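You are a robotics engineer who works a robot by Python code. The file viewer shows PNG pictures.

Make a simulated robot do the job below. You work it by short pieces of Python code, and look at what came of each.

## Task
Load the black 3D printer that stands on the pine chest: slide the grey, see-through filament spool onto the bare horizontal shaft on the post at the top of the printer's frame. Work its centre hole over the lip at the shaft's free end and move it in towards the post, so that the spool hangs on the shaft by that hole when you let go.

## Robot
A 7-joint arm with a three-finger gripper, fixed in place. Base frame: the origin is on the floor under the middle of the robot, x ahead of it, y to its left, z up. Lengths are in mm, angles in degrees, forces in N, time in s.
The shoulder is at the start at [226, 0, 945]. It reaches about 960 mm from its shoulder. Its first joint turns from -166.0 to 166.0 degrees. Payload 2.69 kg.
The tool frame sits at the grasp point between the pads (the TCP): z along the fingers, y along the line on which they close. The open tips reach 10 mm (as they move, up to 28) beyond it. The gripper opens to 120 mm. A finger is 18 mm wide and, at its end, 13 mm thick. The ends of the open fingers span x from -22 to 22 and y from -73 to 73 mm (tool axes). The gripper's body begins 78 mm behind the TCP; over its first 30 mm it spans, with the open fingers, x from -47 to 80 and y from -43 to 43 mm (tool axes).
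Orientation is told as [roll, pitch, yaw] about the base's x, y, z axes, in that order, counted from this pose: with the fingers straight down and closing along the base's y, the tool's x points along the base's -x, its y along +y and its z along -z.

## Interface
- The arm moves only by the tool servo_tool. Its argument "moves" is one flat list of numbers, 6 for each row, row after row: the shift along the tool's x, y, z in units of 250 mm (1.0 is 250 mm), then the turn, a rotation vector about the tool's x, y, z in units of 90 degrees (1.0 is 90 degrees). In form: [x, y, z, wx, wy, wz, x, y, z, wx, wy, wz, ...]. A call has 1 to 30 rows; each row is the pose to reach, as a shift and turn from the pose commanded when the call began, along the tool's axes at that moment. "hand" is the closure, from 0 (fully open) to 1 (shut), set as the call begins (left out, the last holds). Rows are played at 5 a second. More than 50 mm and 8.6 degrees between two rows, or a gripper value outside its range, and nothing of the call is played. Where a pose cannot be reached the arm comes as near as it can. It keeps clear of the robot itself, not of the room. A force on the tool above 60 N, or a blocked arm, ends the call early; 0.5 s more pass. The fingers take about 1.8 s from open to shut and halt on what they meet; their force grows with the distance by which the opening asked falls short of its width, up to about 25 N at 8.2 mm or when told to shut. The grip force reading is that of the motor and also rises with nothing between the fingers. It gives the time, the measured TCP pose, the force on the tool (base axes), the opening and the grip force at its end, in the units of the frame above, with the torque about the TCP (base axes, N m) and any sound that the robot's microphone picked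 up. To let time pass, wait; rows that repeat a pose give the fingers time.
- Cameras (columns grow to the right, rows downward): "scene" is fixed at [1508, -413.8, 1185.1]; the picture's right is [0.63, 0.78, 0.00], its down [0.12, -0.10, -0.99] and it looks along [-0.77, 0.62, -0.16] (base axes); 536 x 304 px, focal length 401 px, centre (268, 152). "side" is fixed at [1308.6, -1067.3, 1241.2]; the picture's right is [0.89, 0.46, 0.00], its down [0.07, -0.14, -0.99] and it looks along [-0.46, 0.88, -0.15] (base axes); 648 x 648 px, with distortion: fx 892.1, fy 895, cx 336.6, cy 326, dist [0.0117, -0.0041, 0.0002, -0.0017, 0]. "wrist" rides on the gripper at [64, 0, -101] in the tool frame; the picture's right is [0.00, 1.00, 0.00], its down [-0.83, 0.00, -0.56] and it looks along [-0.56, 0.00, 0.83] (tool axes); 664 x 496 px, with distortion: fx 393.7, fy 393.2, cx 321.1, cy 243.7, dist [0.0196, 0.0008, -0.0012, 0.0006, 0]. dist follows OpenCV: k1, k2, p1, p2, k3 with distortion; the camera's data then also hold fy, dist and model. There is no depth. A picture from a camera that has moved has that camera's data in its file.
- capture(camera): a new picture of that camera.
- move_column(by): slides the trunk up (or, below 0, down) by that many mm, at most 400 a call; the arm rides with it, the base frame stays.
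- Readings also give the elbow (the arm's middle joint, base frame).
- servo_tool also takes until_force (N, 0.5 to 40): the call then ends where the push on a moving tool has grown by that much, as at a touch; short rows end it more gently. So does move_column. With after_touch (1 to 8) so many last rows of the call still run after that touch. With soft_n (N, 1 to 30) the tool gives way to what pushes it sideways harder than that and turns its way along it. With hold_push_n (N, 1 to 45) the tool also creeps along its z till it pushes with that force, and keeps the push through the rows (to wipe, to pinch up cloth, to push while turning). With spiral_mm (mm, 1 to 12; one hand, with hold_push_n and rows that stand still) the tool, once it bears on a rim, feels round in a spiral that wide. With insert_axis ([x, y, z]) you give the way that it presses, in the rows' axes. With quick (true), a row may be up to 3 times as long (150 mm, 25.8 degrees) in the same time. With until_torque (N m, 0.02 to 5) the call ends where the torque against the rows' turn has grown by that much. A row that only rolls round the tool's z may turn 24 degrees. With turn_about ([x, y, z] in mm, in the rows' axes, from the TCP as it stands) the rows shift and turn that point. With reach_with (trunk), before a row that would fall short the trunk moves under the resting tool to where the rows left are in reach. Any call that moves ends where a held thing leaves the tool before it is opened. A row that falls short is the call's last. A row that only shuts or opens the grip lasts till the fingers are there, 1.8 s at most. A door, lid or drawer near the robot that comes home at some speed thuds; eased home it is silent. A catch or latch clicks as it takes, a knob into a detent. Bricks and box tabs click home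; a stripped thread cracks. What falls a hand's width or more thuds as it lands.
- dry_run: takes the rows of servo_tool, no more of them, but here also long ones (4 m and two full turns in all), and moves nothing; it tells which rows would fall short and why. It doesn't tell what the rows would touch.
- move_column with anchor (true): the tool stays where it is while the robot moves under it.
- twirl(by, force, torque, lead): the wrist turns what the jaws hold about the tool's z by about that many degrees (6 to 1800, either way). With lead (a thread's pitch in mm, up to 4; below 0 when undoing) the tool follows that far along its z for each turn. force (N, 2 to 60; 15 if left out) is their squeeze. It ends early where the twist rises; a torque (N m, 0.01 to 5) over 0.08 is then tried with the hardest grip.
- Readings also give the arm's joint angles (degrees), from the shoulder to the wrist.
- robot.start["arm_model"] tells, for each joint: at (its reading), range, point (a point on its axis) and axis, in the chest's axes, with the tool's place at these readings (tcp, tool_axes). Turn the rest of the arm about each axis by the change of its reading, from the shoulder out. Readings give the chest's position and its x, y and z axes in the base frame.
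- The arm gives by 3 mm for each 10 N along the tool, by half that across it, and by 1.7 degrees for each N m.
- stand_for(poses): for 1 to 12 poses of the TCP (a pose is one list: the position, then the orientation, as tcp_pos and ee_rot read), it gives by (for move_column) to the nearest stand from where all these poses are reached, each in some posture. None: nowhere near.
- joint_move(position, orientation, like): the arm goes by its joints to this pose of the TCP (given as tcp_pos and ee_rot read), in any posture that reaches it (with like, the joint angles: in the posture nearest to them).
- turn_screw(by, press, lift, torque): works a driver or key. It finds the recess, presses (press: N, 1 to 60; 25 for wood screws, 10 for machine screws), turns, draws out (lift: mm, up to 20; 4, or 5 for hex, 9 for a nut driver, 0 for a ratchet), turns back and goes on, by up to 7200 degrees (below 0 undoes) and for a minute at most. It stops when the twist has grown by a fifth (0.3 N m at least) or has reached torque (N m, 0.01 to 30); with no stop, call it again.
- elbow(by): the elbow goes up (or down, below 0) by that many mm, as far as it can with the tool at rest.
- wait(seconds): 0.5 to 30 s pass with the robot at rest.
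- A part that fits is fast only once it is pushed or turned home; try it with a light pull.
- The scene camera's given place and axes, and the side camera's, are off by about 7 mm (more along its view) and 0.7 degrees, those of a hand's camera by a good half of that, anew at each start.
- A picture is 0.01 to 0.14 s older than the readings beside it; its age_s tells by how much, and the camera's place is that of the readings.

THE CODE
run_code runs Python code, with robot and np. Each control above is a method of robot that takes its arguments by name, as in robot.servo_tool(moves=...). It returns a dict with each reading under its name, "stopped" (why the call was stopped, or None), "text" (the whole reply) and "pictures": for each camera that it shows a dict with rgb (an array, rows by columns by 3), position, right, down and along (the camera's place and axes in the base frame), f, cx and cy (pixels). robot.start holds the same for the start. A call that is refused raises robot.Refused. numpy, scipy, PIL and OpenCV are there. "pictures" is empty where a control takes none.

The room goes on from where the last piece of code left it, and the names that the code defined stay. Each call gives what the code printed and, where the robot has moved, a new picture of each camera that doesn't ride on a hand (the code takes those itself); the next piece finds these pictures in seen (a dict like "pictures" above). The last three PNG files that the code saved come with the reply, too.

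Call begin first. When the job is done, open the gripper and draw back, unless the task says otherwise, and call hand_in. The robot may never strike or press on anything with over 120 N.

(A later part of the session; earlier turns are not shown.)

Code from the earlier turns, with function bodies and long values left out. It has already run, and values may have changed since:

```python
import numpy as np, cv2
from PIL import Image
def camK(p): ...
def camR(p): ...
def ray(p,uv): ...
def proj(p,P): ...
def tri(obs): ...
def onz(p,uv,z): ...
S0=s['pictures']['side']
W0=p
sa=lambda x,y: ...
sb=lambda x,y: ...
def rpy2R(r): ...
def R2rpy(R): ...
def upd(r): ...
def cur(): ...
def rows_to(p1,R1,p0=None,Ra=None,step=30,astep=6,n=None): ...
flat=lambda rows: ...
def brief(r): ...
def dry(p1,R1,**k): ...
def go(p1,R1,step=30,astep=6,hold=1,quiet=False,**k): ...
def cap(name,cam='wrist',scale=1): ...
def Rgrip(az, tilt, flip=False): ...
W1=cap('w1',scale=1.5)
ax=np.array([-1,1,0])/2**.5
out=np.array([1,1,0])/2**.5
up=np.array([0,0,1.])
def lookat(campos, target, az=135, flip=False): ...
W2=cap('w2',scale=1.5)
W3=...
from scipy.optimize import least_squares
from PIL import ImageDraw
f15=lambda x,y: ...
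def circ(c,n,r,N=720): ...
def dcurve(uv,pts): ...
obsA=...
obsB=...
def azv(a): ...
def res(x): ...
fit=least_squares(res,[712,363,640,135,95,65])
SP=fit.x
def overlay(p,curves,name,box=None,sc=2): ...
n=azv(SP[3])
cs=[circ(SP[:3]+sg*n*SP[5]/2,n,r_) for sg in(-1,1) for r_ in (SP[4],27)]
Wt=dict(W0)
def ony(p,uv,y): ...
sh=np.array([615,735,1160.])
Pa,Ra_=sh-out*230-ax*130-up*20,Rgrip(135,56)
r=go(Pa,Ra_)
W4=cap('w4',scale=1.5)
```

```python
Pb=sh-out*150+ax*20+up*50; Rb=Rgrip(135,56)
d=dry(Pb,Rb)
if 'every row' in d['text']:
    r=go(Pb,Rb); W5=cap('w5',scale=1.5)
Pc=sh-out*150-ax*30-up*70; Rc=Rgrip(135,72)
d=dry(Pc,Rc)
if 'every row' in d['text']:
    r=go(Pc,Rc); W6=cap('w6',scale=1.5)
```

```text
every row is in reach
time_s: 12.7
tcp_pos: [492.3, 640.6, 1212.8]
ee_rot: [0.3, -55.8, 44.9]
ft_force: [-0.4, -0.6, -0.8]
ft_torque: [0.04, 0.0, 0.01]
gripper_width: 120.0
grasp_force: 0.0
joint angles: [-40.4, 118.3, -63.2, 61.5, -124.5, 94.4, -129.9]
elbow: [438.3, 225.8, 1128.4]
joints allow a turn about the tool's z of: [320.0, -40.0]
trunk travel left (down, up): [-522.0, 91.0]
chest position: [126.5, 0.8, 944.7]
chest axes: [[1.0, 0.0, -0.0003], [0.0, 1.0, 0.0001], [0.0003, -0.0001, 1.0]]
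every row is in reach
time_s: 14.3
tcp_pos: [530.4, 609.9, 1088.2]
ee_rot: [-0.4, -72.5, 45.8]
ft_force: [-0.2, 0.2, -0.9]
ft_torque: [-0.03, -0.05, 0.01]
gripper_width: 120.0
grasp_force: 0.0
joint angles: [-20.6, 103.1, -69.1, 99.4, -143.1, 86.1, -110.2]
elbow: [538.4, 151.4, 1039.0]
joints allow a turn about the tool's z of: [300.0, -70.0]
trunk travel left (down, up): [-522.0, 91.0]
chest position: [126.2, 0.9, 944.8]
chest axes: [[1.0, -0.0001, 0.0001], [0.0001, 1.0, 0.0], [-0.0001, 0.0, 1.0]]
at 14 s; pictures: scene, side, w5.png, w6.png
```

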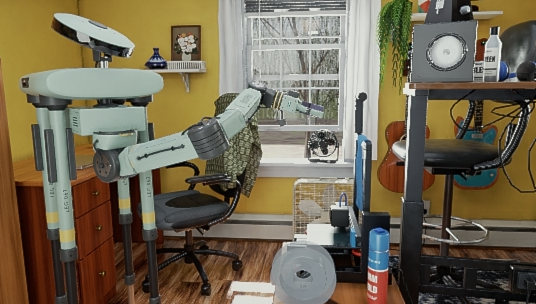

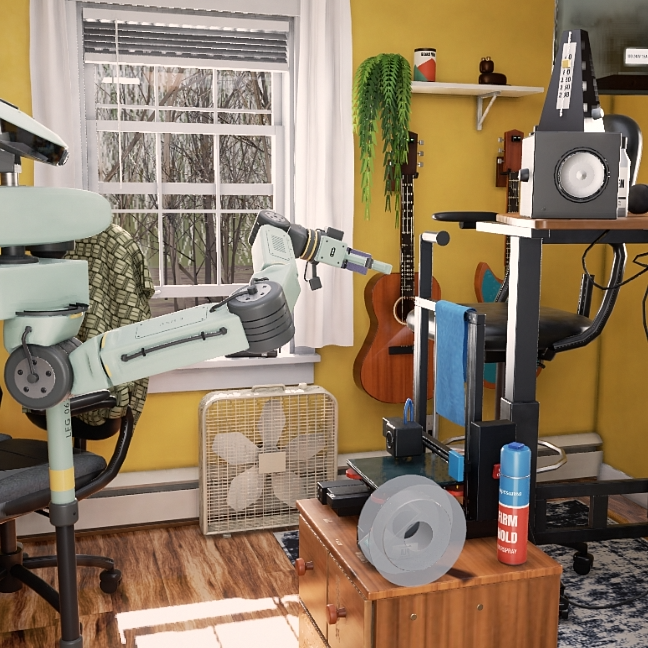

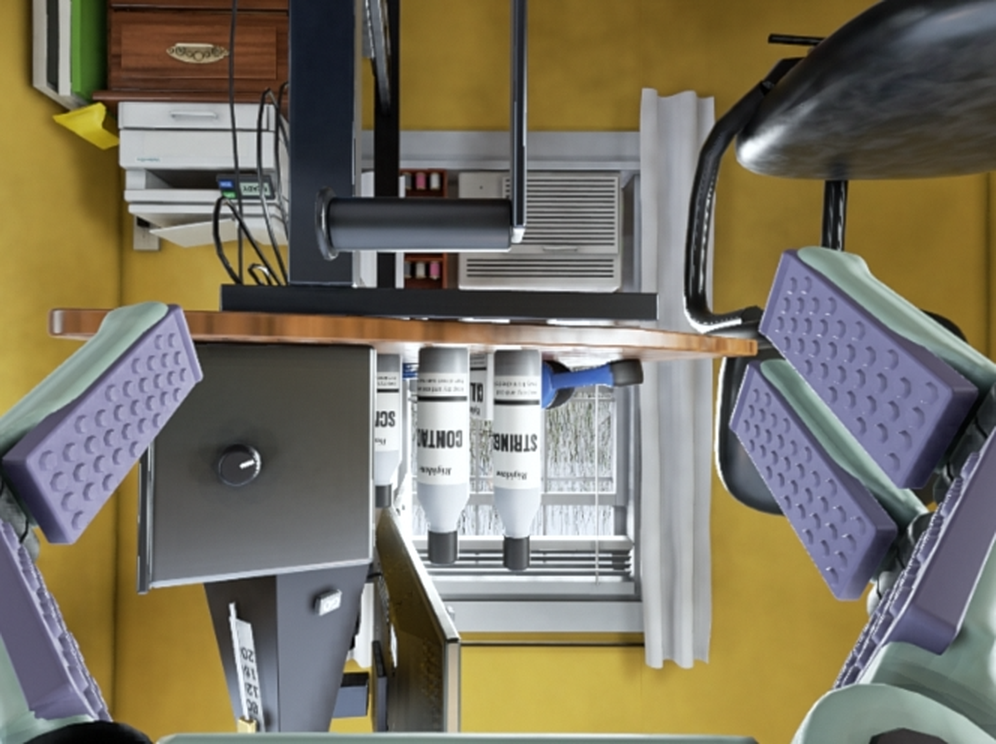

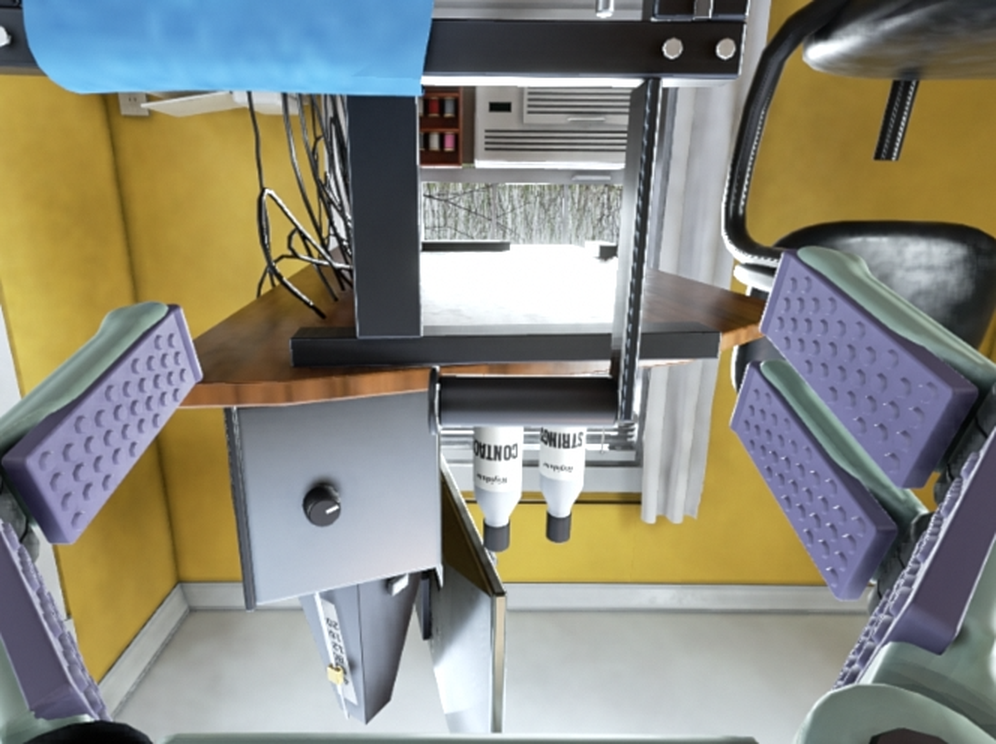

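```python
def zoom(p,box,name,sc=6,grid=10,gamma=1.0):
    a=(255*(p['rgb']/255.)**gamma).astype(np.uint8)
    im=Image.fromarray(a).crop(box).resize(((box[2]-box[0])*sc,(box[3]-box[1])*sc),Image.BICUBIC);d=ImageDraw.Draw(im)
    for x in range(-(-box[0]//grid)*grid,box[2],grid):
        X=(x-box[0]+.5)*sc; d.line([X,0,X,8],fill=(255,0,0)); d.text((X+2,8),str(x),fill=(255,0,0))
    for y in range(-(-box[1]//grid)*grid,box[3],grid):
        Y=(y-box[1]+.5)*sc; d.line([0,Y,8,Y],fill=(255,0,0)); d.text((10,Y-4),str(y),fill=(255,0,0))
    im.save(name+'.png')
zoom(W4,(380,210,540,300),'a',gamma=.7);zoom(W5,(200,100,360,190),'b',gamma=.7);zoom(W6,(275,220,435,310),'c',gamma=.7)
```

```text
at 14 s; pictures: a.png, b.png, c.png
```

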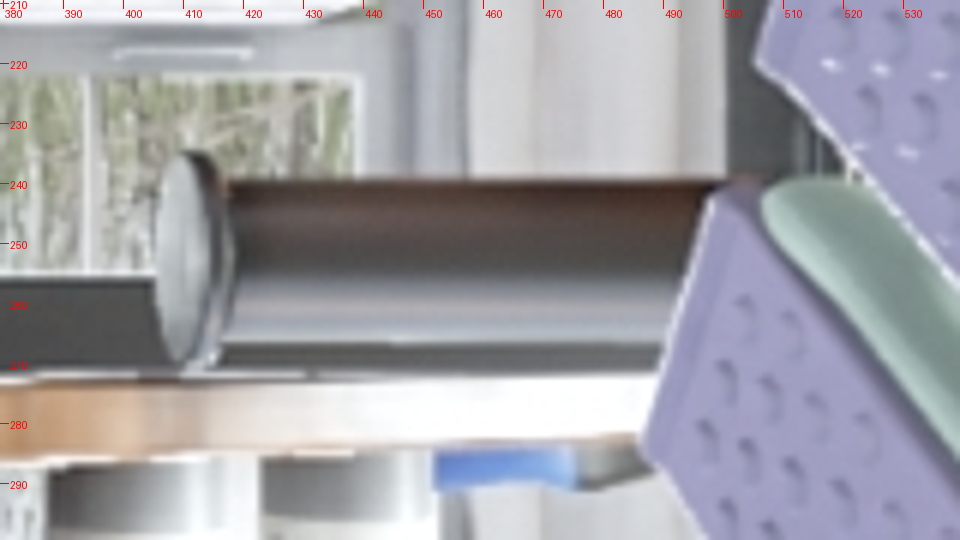

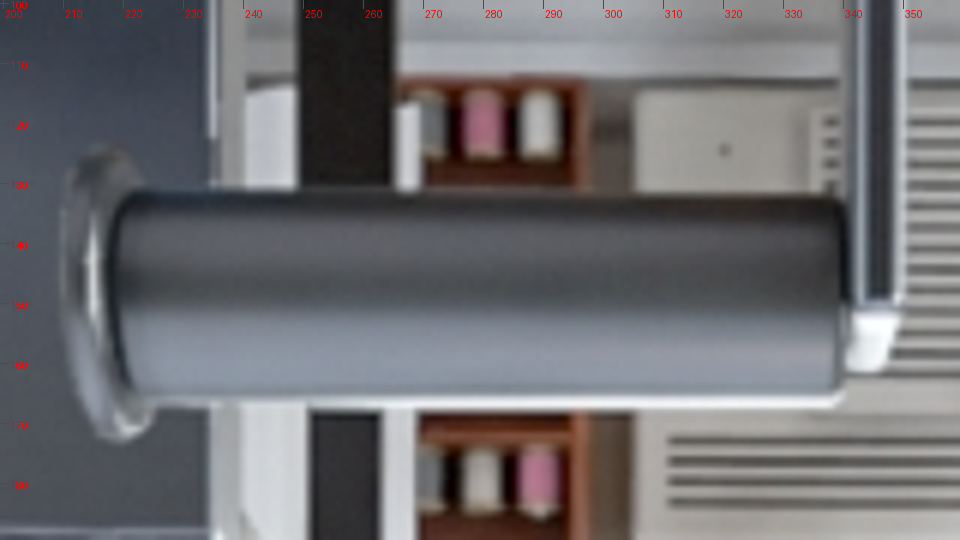

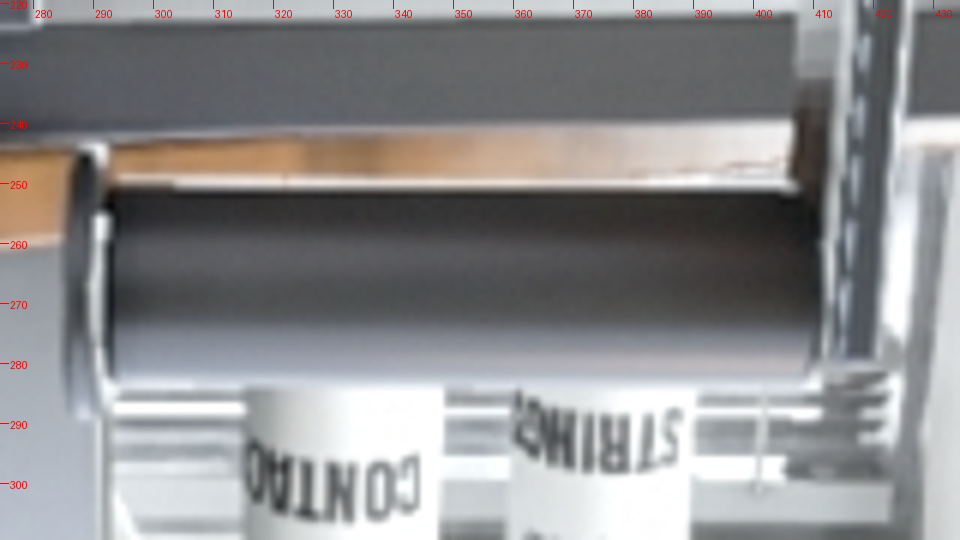

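```python
lip,e=tri([(W4,(411.5,252.3)),(W5,(218,147.8)),(W6,(289.5,266.5))]);print('lip',lip,e)
root,e=tri([(W5,(339.5,149)),(W6,(409.5,267))]);print('root',root,e)
d=root-lip;print(np.linalg.norm(d),np.degrees(np.arctan2(d[1],d[0])),d)
for p_,a,b in ((W4,36,27),(W5,49,35),(W6,46,33)):
    z=(lip-p_['position'])@p_['along'];print('lip dia',a*z/393.5,'shaft',b*z/393.5)
rel=lambda X:np.array([(X-lip)@v for v in (ax,out,up)])
for nme,obs in [('bolt1',[(W4,(787,124)),(W6,(672,47))]),('bolt2',[(W4,(822,124)),(W6,(725,47))]),('knob',[(W4,(466,540)),(W5,(238,468)),(W6,(322,508))]),('desk bar left',[(W4,(444,384)),(W5,(221,285)),(W6,(292,341))]),('desk bar right',[(W5,(657,296)),(W6,(719,333))]),('desk corner',[(W4,(322,423)),(W5,(55,321))]),('towel corner',[(W4,(617,158)),(W6,(418,95))]),('chair tip',[(W4,(804,205)),(W5,(736,150)),(W6,(803,55))])]:
    X,e=tri([(p,f15(*q)) for p,q in obs]);print(nme,X,e,'ax,out,up rel',rel(X))
```

```text
lip [ 648.8  697.8 1150.3] [0.7, 0.4, 1.0]
root [ 590.8  757.9 1150.5] [0.4, 0.4]
83.51456284072373 134.00703082550842 [-58.   60.1   0.2]
lip dia 31.669306463966567 shaft 23.751979847974923
lip dia 33.438315308437396 shaft 23.88451093459814
lip dia 32.37395614218401 shaft 23.224794623740703
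bolt1 [ 577.6  760.8 1003.8] [1.7, 1.7] ax,out,up rel [  94.8   -5.9 -146.5]
bolt2 [ 564.6  778.3 1002.9] [1.6, 1.6] ax,out,up rel [ 116.5   -2.6 -147.4]
knob [ 807.2  724.1 1282.6] [1.5, 1.2, 2.4] ax,out,up rel [-93.4 130.6 132.3]
desk bar left [ 829.3  721.7 1157.7] [0.9, 0.8, 1.1] ax,out,up rel [-110.8  144.5    7.4]
desk bar right [ 635.6  977.1 1160.4] [0.1, 0.1] ax,out,up rel [206.8 188.1  10.1]
desk corner [ 875.3  636.1 1186.3] [0.4, 0.4] ax,out,up rel [-203.8  116.5   36. ]
towel corner [ 644.   688.7 1022.7] [2.6, 2.6] ax,out,up rel [  -3.1   -9.9 -127.6]
chair tip [ 791.3 1520.3  864.3] [3.2, 1.4, 2.5] ax,out,up rel [ 480.8  682.3 -286. ]
at 14 s; pictures: none, as the robot has not moved
```

```python
AZ=134.7; axs=azv(AZ); outs=np.array([axs[1],-axs[0],0])
GD=67
for tilt in (60,65,70,75,80,85):
    R=Rgrip(AZ,tilt); P=lip+axs*52-R[:,2]*GD
    print(tilt,P,end=' ');dry(P,R)
Rg=Rgrip(135.3,35); Pg=SP[:3]-Rg[:,2]*GD
print(Pg,R2rpy(Rg)); dry([590,330,1020],Rgrip(135,45))
```

```text
60 [ 571.   694.  1183.8] every row is in reach
65 [ 569.1  692.1 1178.6] every row is in reach
70 [ 567.5  690.5 1173.2] every row is in reach
75 [ 566.2  689.3 1167.6] every row is in reach
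80 [ 565.3  688.4 1161.9] every row is in reach
85 [ 564.8  687.9 1156.1] every row is in reach
[717.1 304.9 711.5] [  0.  -35.   45.3]
every row is in reach
at 14 s; pictures: scene, side
```

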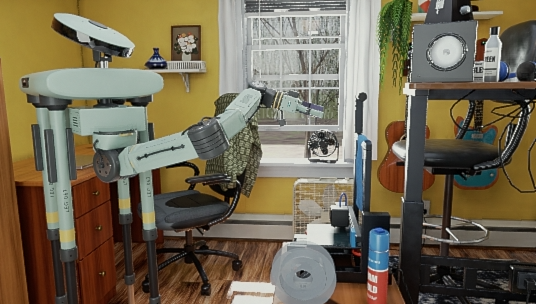

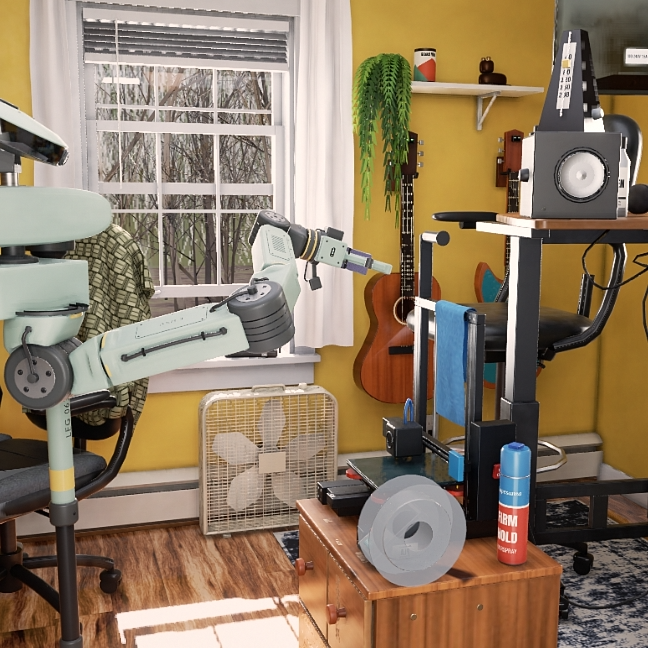

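```python
r=go([590,330,1020],Rgrip(135,45),quiet=True);brief(r)
Ppre=SP[:3]-Rg[:,2]*165
d=dry(Ppre,Rg)
if 'every row' in d['text']:
    r=go(Ppre,Rg,step=25,hold=3); W7=cap('w7')
    overlay(W7,cs,'w7',None,2)
    dry(Pg,Rg)
```

```text
{'stopped': None, 'time_s': 16.8, 'tcp_pos': [588.4, 330.7, 1021.6], 'ee_rot': [0.2, -44.9, 44.9], 'ft_force': [-0.2, -0.6, 0.0], 'ft_torque': [0.0, 0.02, -0.03], 'gripper_width': 120.0, 'grasp_force': 0.0, 'joint angles': [17.8, 95.9, -51.2, 123.1, -103.0, 96.3, -123.4], 'elbow': [573.4, -83.8, 1006.0], 'trunk travel left (down, up)': [-522.0, 91.0]}
every row is in reach
time_s: 19.7
tcp_pos: [678.9, 264.6, 790.3]
ee_rot: [0.1, -35.1, 45.1]
ft_force: [-0.6, -0.4, 0.2]
mean force: [-0.17, -0.07, -0.61]
ft_torque: [0.0, 0.02, 0.0]
gripper_width: 120.0
grasp_force: 0.0
joint angles: [34.3, 75.4, -75.2, 124.7, -117.1, 83.5, -140.2]
elbow: [534.8, -167.6, 858.8]
joints allow a turn about the tool's z of: [340.0, -40.0]
trunk travel left (down, up): [-522.0, 91.0]
chest position: [126.7, 0.4, 942.1]
chest axes: [[1.0, 0.0, 0.0], [0.0, 1.0, 0.0], [0.0, 0.0, 1.0]]
every row is in reach
at 20 s; pictures: scene, side, w7.png
```

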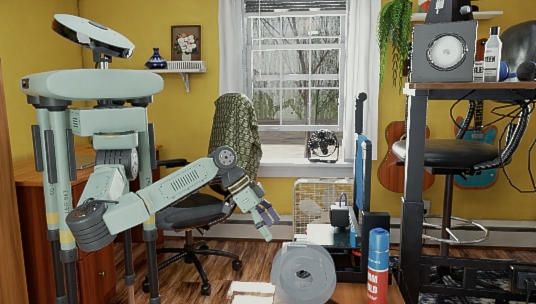

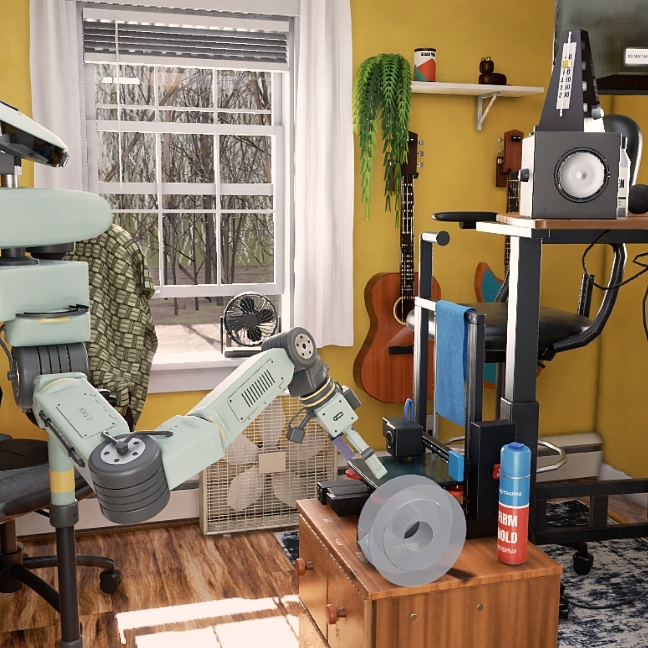

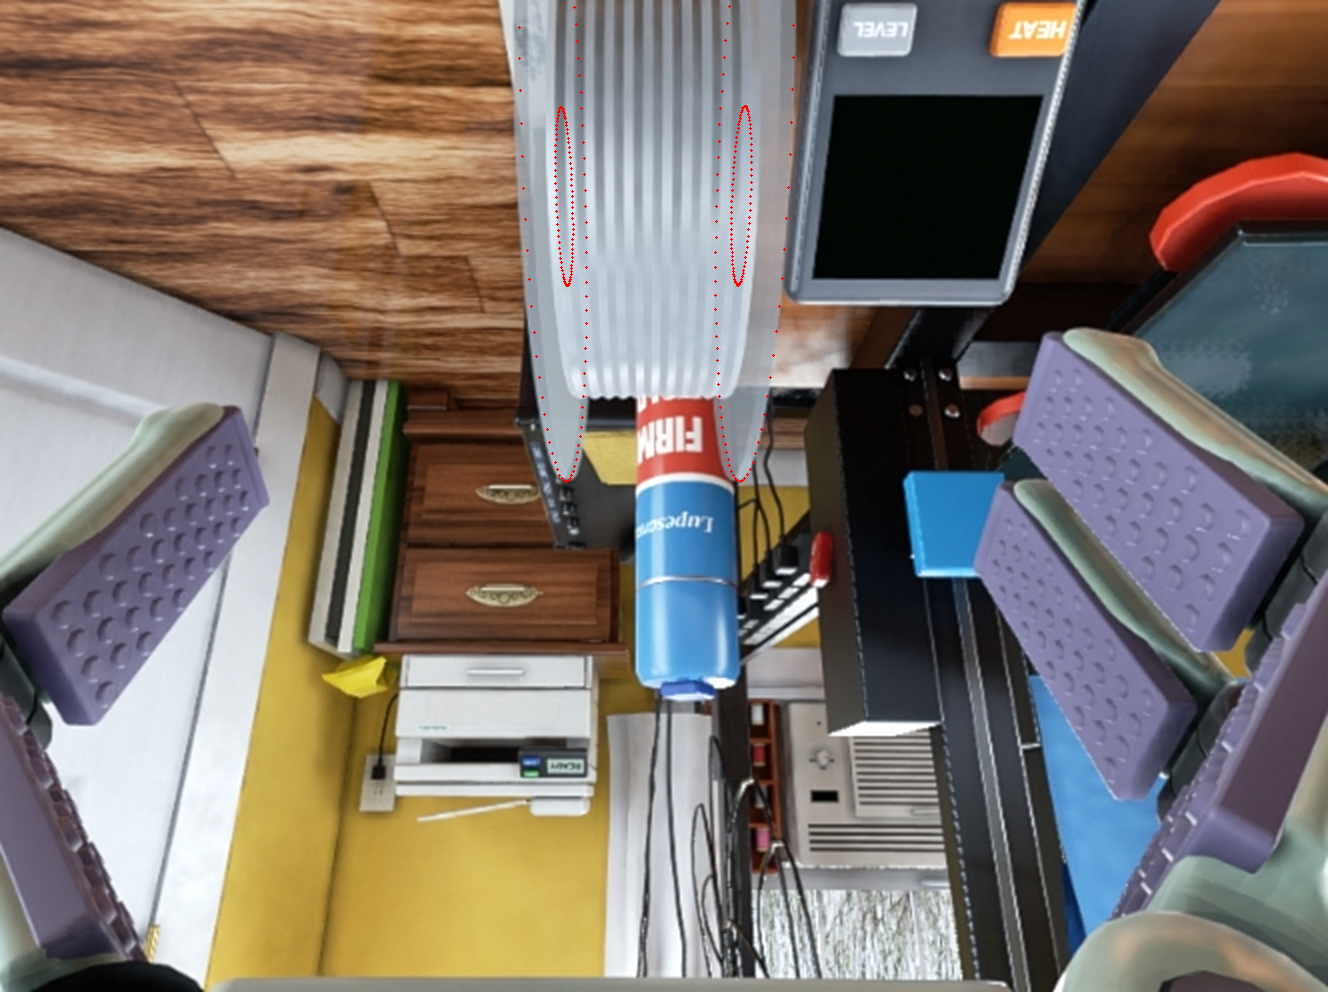

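```python
Pg2=Pg+Rg[:,1]*1.8
r=go(Pg2,Rg,step=12,hold=3,until_force=6); W8=cap('w8')
overlay(W8,cs,'w8',None,2)
P,R=cur(); print('spool in tool',R.T@(SP[:3]-P))
zoom(seen['side'],(300,420,500,620),'a',sc=4,grid=20)
Sx=cap('x','side');zoom(Sx,(300,420,500,620),'a',sc=4,grid=20)
Cx=cap('x','scene');zoom(Cx,(230,190,370,304),'b',sc=6,grid=20)
import os; os.remove('x.png')
```

```text
time_s: 24.3
tcp_pos: [718.6, 304.9, 712.6]
ee_rot: [-0.3, -34.8, 45.4]
ft_force: [-0.4, 0.3, -0.4]
mean force: [0.17, -0.1, -0.14]
ft_torque: [0.02, -0.01, -0.03]
gripper_width: 120.0
grasp_force: 0.1
joint angles: [28.8, 70.6, -83.0, 113.9, -126.2, 75.8, -143.2]
elbow: [543.0, -134.1, 831.1]
joints allow a turn about the tool's z of: [350.0, -60.0]
trunk travel left (down, up): [-522.0, 91.0]
chest position: [124.8, -0.7, 944.0]
chest axes: [[1.0, 0.0, 0.0], [0.0, 1.0, 0.0], [0.0, 0.0, 1.0]]
spool in tool [ 1.2  1.4 67.3]
at 24 s; pictures: scene, side, w8.png, a.png, b.png
```

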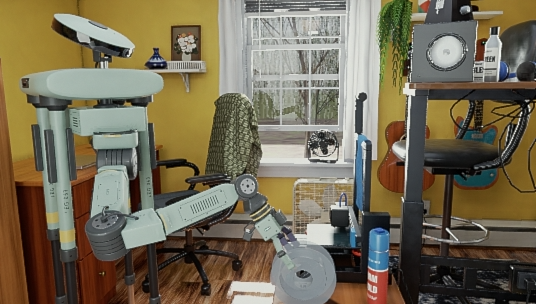

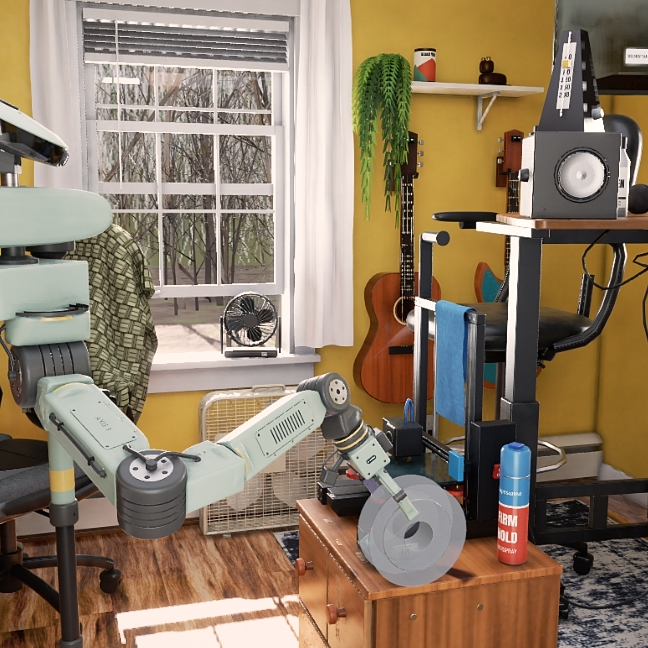

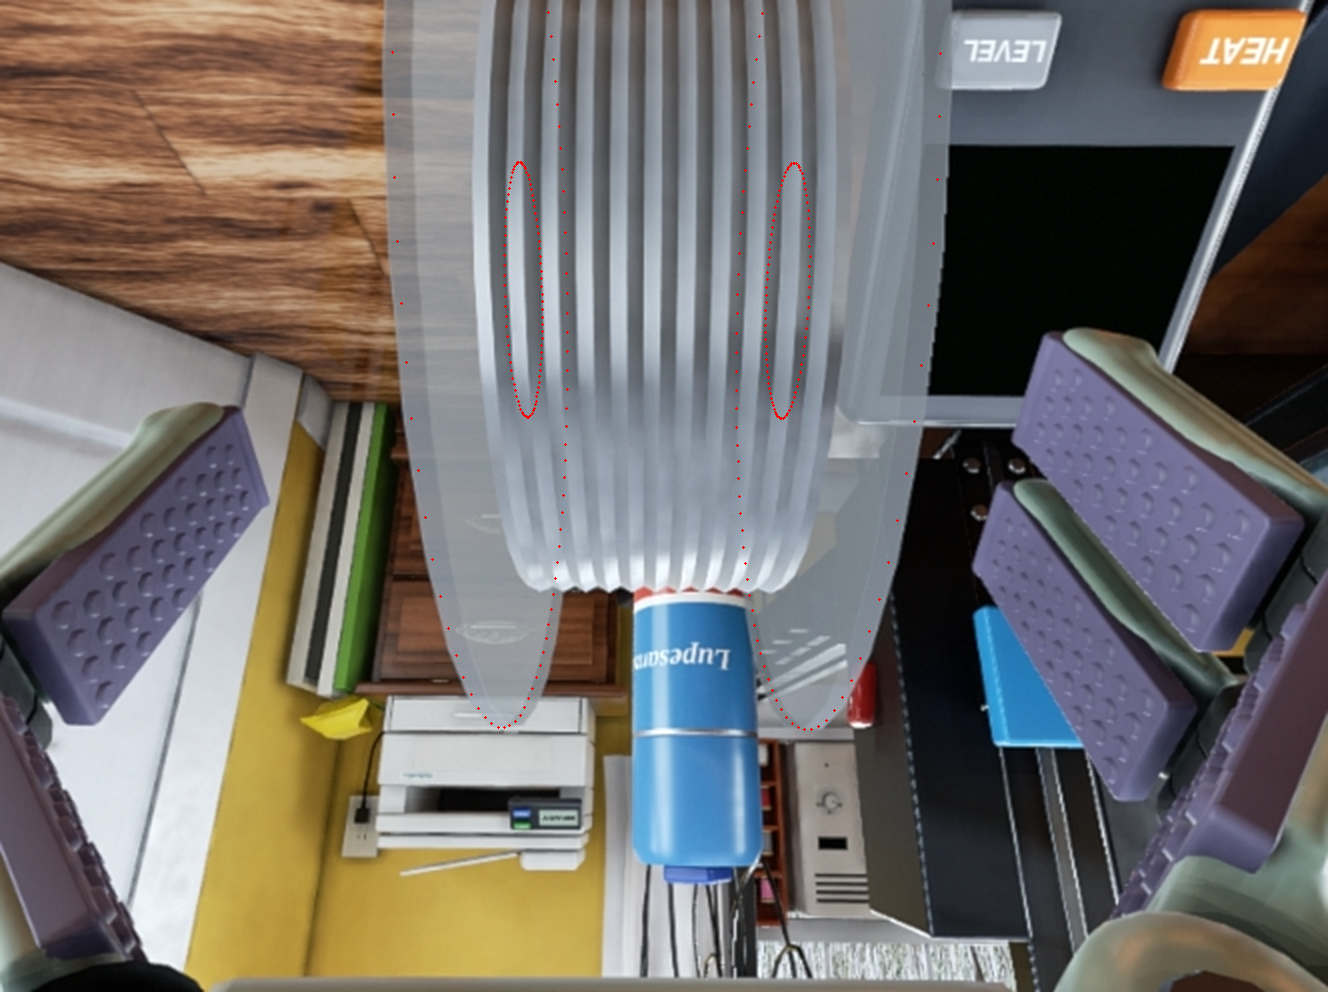

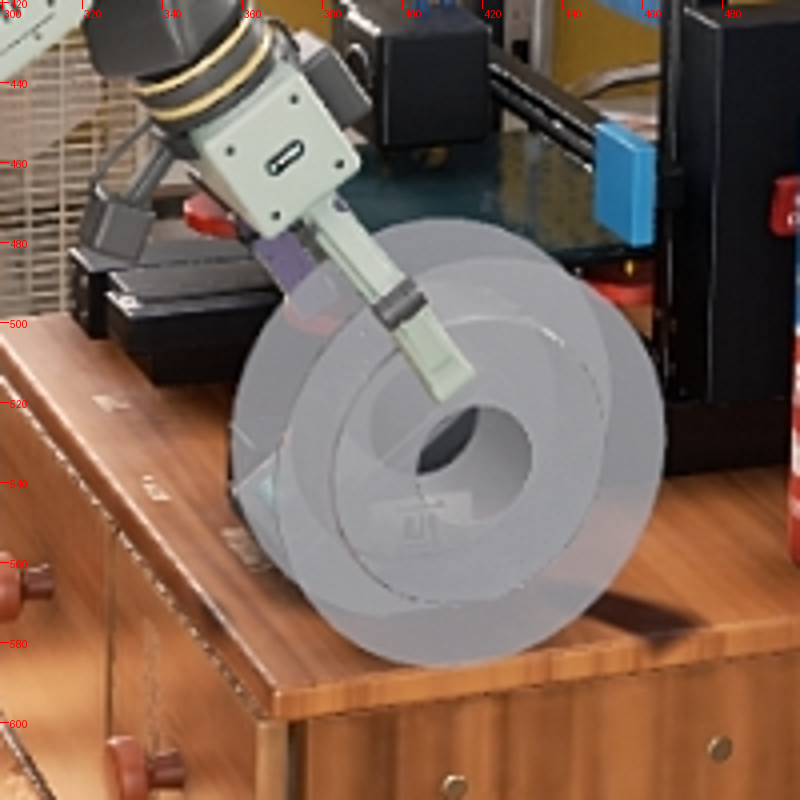

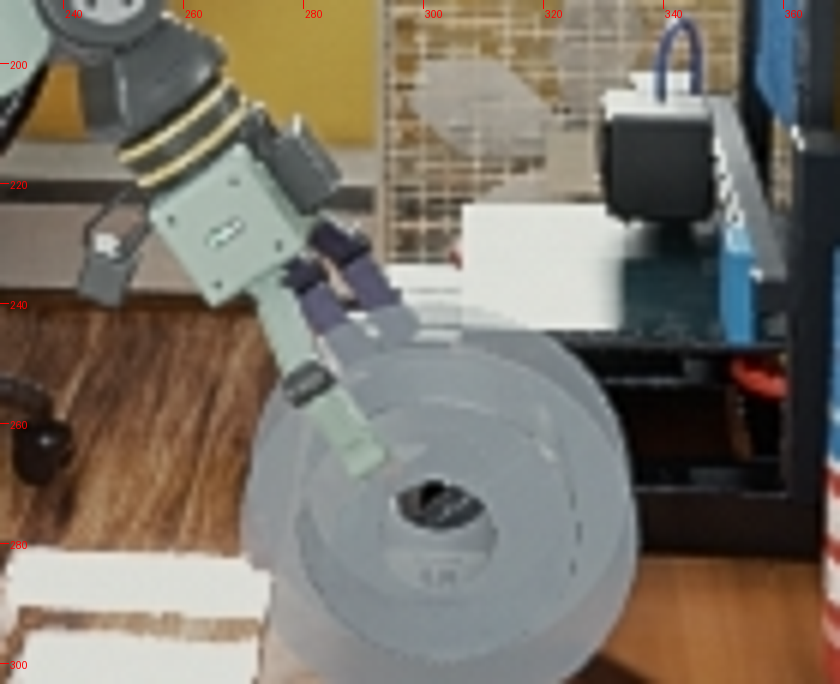

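```python
r=upd(robot.servo_tool(moves=flat([[0,3/250,0,0,0,0]]*5),hand=0.38));print(r['text'])
W9=cap('w9');overlay(W9,cs,'w9',None,2)
P,R=cur(); print('spool in tool',R.T@(SP[:3]-P))
```

```text
time_s: 25.4
tcp_pos: [716.2, 307.9, 712.4]
ee_rot: [-0.3, -34.8, 45.4]
ft_force: [1.3, -0.7, 0.4]
mean force: [-0.07, -0.02, 0.05]
ft_torque: [-0.02, 0.01, -0.04]
gripper_width: 74.4
grasp_force: 0.1
joint angles: [28.5, 70.6, -83.1, 114.2, -126.4, 76.0, -142.7]
elbow: [540.1, -133.8, 827.3]
joints allow a turn about the tool's z of: [350.0, -60.0]
trunk travel left (down, up): [-522.0, 91.0]
chest position: [124.8, -0.7, 944.0]
chest axes: [[1.0, 0.0, 0.0], [0.0, 1.0, 0.0], [0.0, 0.0, 1.0]]
spool in tool [ 1.5 -2.5 66.9]
at 25 s; pictures: scene, side, w9.png
```

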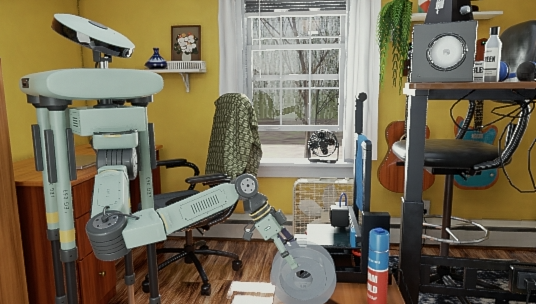

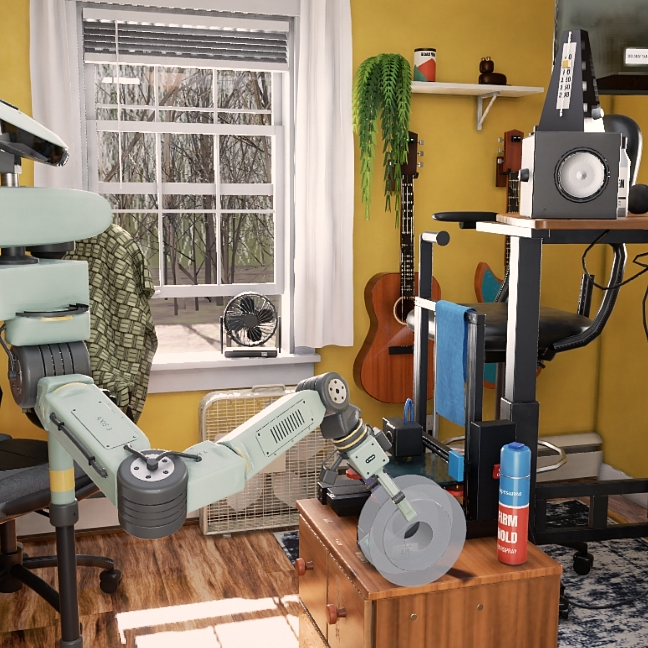

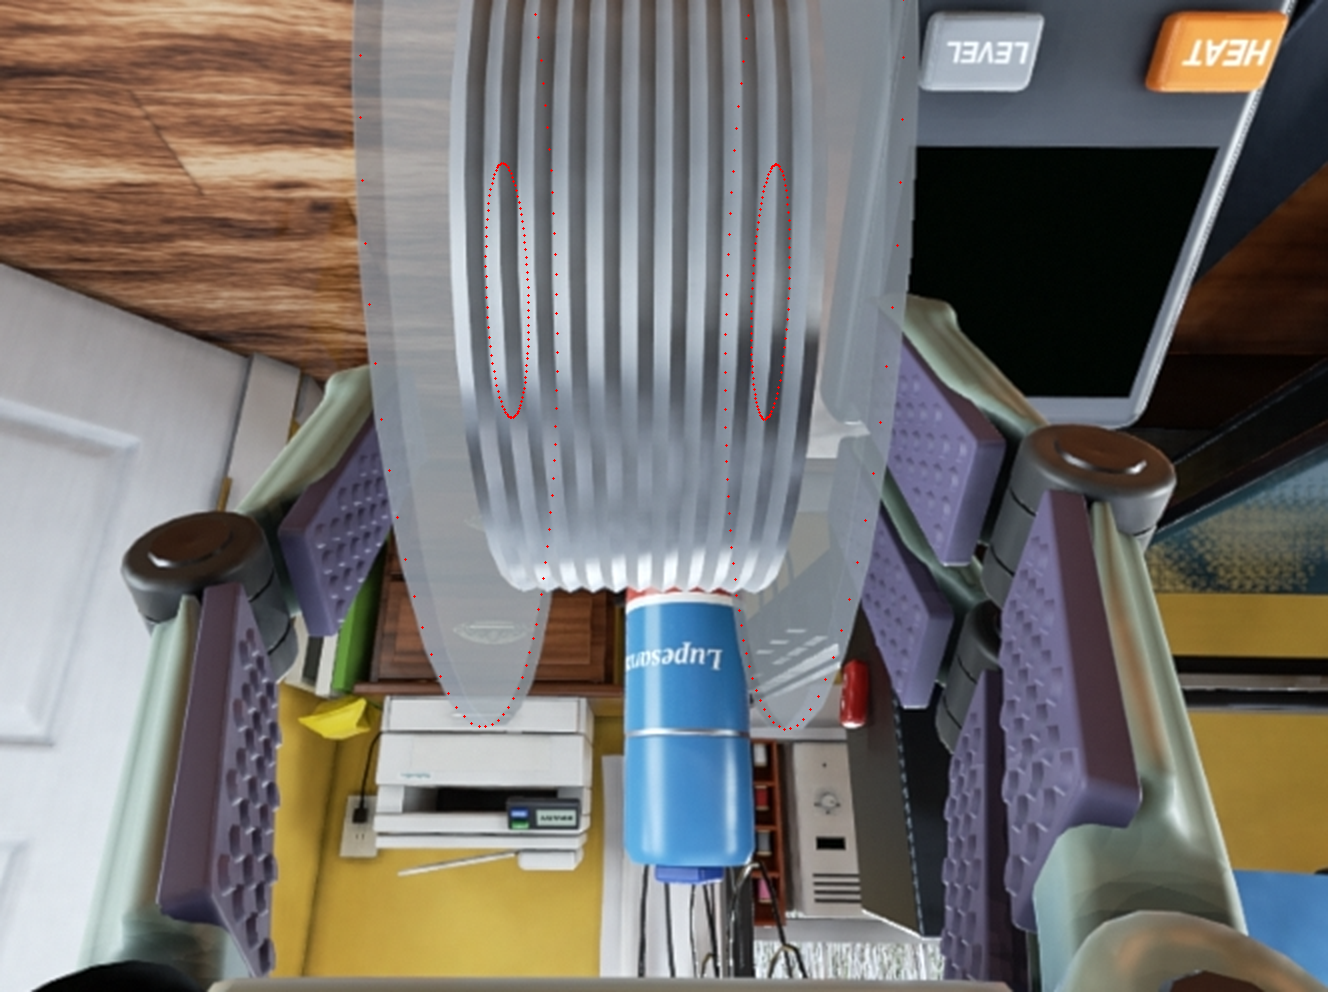

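```python
Z=[[0]*6]
r=upd(robot.servo_tool(moves=flat(Z*3),hand=0.48));brief(r)
r=upd(robot.servo_tool(moves=flat(Z*3),hand=0.53));brief(r)
r=upd(robot.servo_tool(moves=flat(Z*4),hand=1.0));print(r['text'])
W10=cap('w10');overlay(W10,cs,'w10',None,2)
P,R=cur(); cT=R.T@(SP[:3]-P); print('spool in tool',cT)
```

```text
{'stopped': None, 'time_s': 26.6, 'tcp_pos': [716.2, 307.9, 712.5], 'ee_rot': [-0.3, -34.8, 45.4], 'ft_force': [0.3, 0.2, 0.0], 'ft_torque': [0.01, 0.0, -0.04], 'gripper_width': 62.8, 'grasp_force': 0.1, 'joint angles': [28.5, 70.6, -83.1, 114.2, -126.4, 76.0, -142.7], 'elbow': [540.1, -133.8, 827.3], 'trunk travel left (down, up)': [-522.0, 91.0]}
{'stopped': None, 'time_s': 27.6, 'tcp_pos': [715.9, 308.2, 712.8], 'ee_rot': [-0.2, -34.8, 45.5], 'ft_force': [-1.3, 1.0, 1.1], 'ft_torque': [0.07, 0.05, 0.1], 'gripper_width': 57.9, 'grasp_force': 3.7, 'joint angles': [28.6, 70.6, -83.1, 114.2, -126.3, 75.9, -142.8], 'elbow': [541.3, -130.6, 826.5], 'trunk travel left (down, up)': [-522.0, 91.0]}
time_s: 29.0
tcp_pos: [715.5, 306.9, 712.4]
ee_rot: [-0.2, -35.0, 45.7]
ft_force: [-1.6, -0.2, 2.4]
mean force: [-1.21, 0.42, 1.96]
ft_torque: [0.0, -0.04, 0.02]
gripper_width: 57.9
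grasp_force: 24.1
joint angles: [28.7, 70.5, -83.2, 114.3, -126.4, 75.8, -142.8]
elbow: [539.3, -133.0, 828.7]
joints allow a turn about the tool's z of: [350.0, -60.0]
trunk travel left (down, up): [-522.0, 91.0]
chest position: [124.6, -0.7, 944.1]
chest axes: [[1.0, 0.0, 0.0003], [0.0, 1.0, 0.0001], [-0.0003, -0.0001, 1.0]]
spool in tool [ 0.7 -2.6 67.6]
at 29 s; pictures: scene, side, w10.png
```

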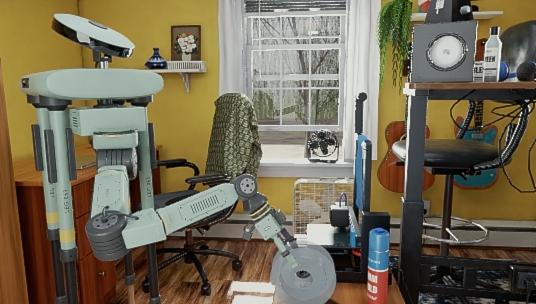

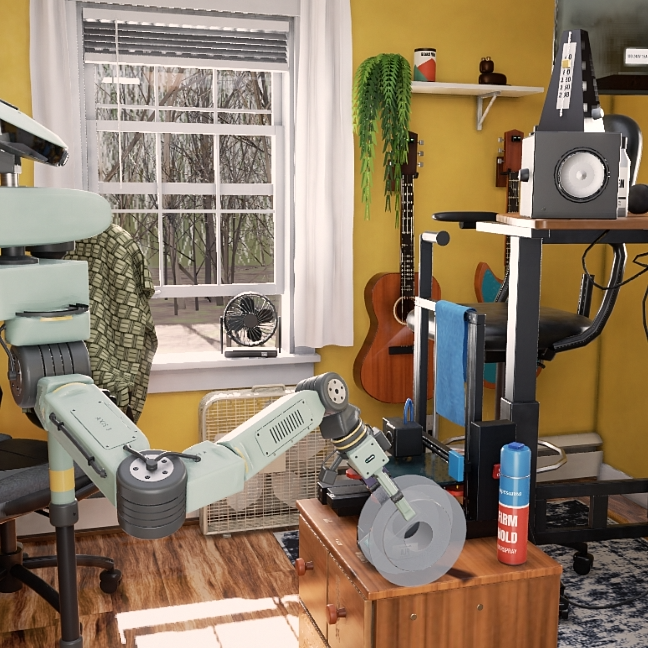

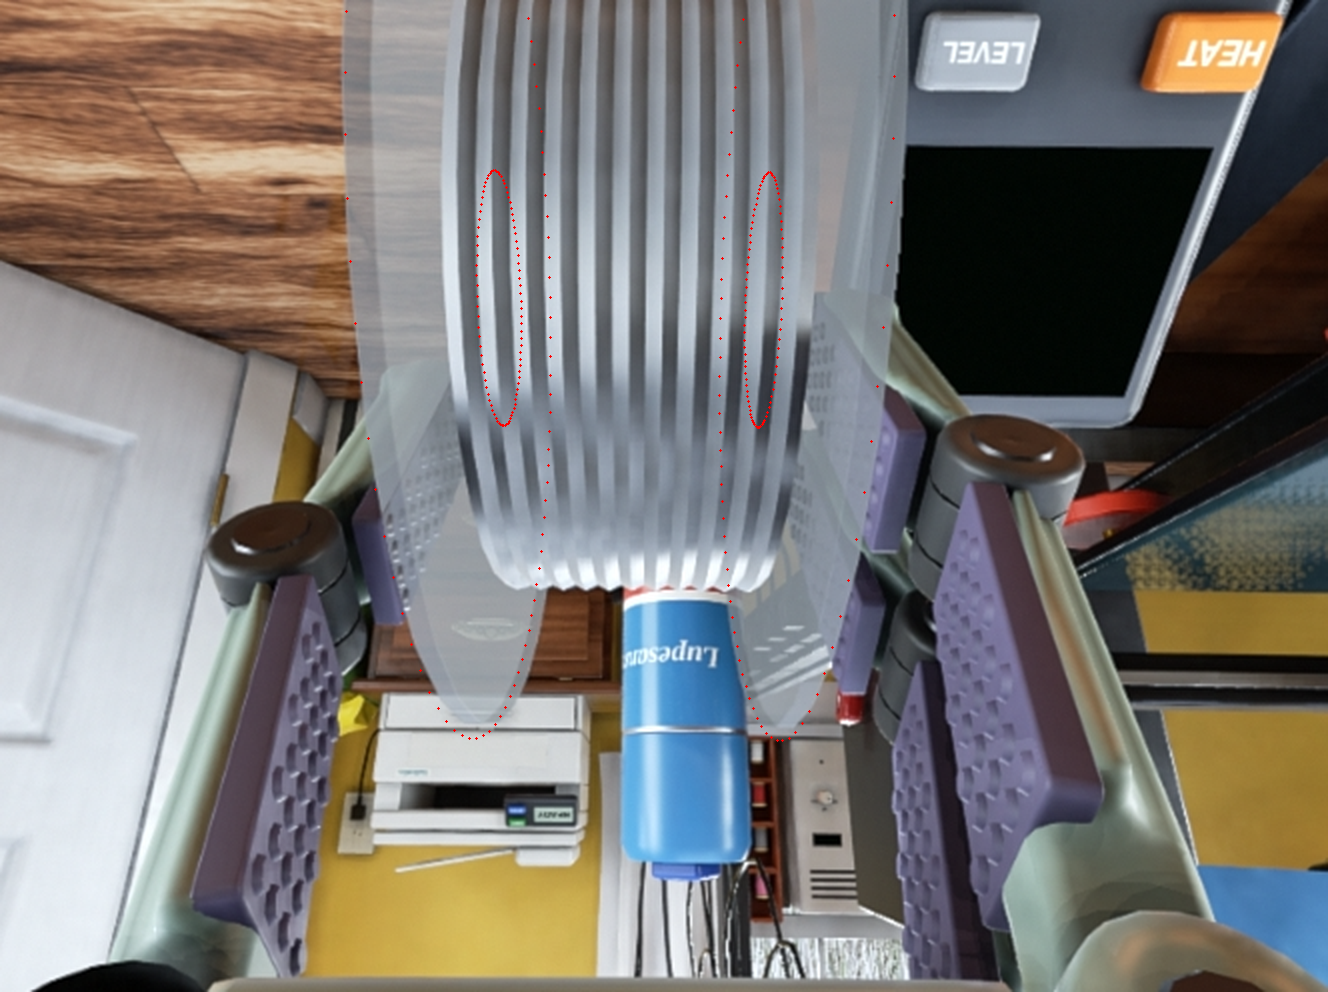

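```python
P,R=cur()
r=go(P+up*25,R,step=6,hold=4)
def spool_curves(cT,p=None):
    P,R=cur() if p is None else p
    c=P+R@cT; return [circ(c+sg*R[:,1]*28.5,R[:,1],r_) for sg in(-1,1) for r_ in (SP[4],27)]
W11=cap('w11');overlay(W11,spool_curves(cT),'w11',None,2)
```

```text
time_s: 30.9
tcp_pos: [715.0, 306.6, 735.6]
ee_rot: [-0.1, -34.5, 45.4]
ft_force: [0.5, -0.1, -8.2]
mean force: [-0.09, -0.33, -7.21]
ft_torque: [-0.14, 0.18, 0.0]
gripper_width: 57.9
grasp_force: 24.2
joint angles: [27.8, 72.2, -80.2, 114.4, -123.6, 78.3, -142.9]
elbow: [547.2, -129.8, 841.0]
joints allow a turn about the tool's z of: [350.0, -50.0]
trunk travel left (down, up): [-522.0, 91.0]
chest position: [125.2, -0.5, 944.5]
chest axes: [[1.0, 0.0, -0.0006], [0.0, 1.0, -0.0003], [0.0006, 0.0003, 1.0]]
at 31 s; pictures: scene, side, w11.png
```

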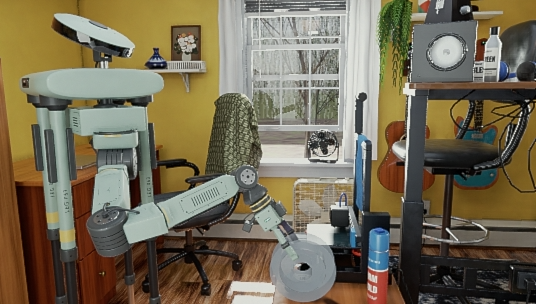

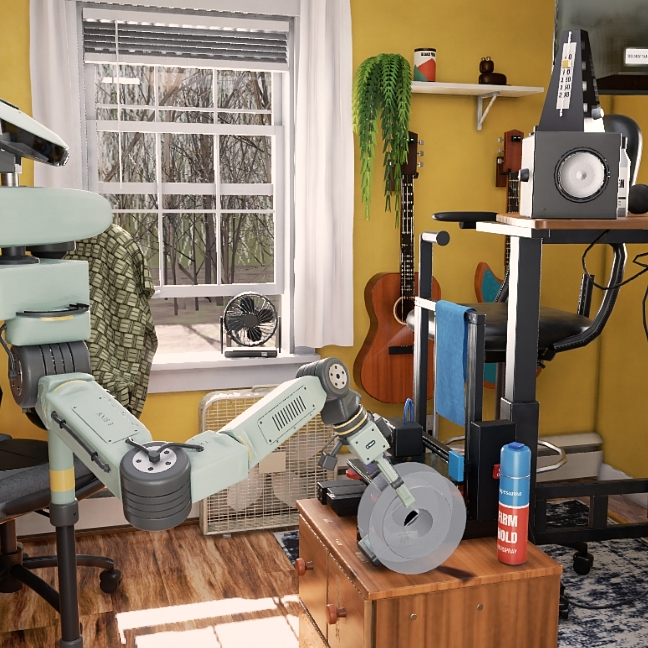

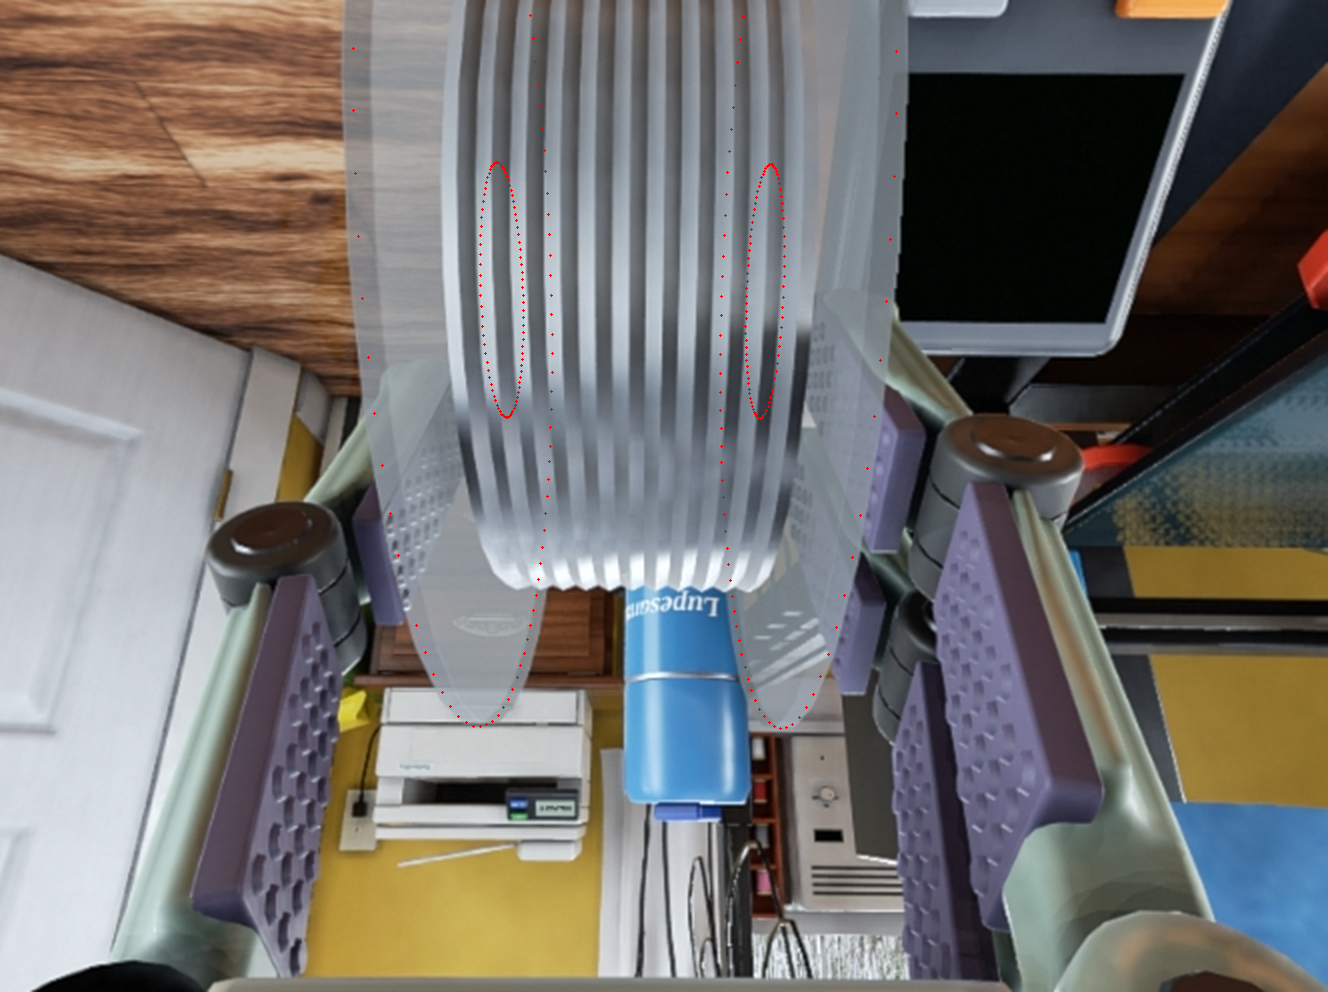

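```python
for tilt in (40,45,50,53,56,60,63):
    R=Rgrip(AZ,tilt); ps=[list(lip+axs*a_+up*h_-R@cT)+list(R2rpy(R)) for a_,h_ in ((-60,0),(54,0),(54,-15))]
    print(tilt,robot.stand_for(poses=ps)['text'],end=' | ')
    dry(np.array(ps[1][:3]),R,step=150,astep=30)
```

```text
40 by: None | would fall short: row 5 (row 5: the arm is stretched; short by 75.0 mm and 0.0 degrees; no clear posture reaches the last pose from here; with reach_with the robot looks for a place from which the rows are in reach)
45 by: None | would fall short: row 5 (row 5: the arm is stretched; short by 46.0 mm and 1.0 degrees; no clear posture reaches the last pose from here; it does with the tool turned by [25.0, -5.0, 15.0] degrees about the base axes; with reach_with the robot looks for a place from which the rows are in reach)
50 by: None | would fall short: row 5 (row 5: the arm is stretched; short by 16.0 mm and 0.0 degrees; the last pose is in reach with the trunk moved by 50.0 mm; with reach_with the robot looks for a place from which the rows are in reach)
53 by: None | every row is in reach
56 by: None | every row is in reach
60 by: None | every row is in reach
63 by: 0.0 | every row is in reach
at 31 s; pictures: scene, side
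```

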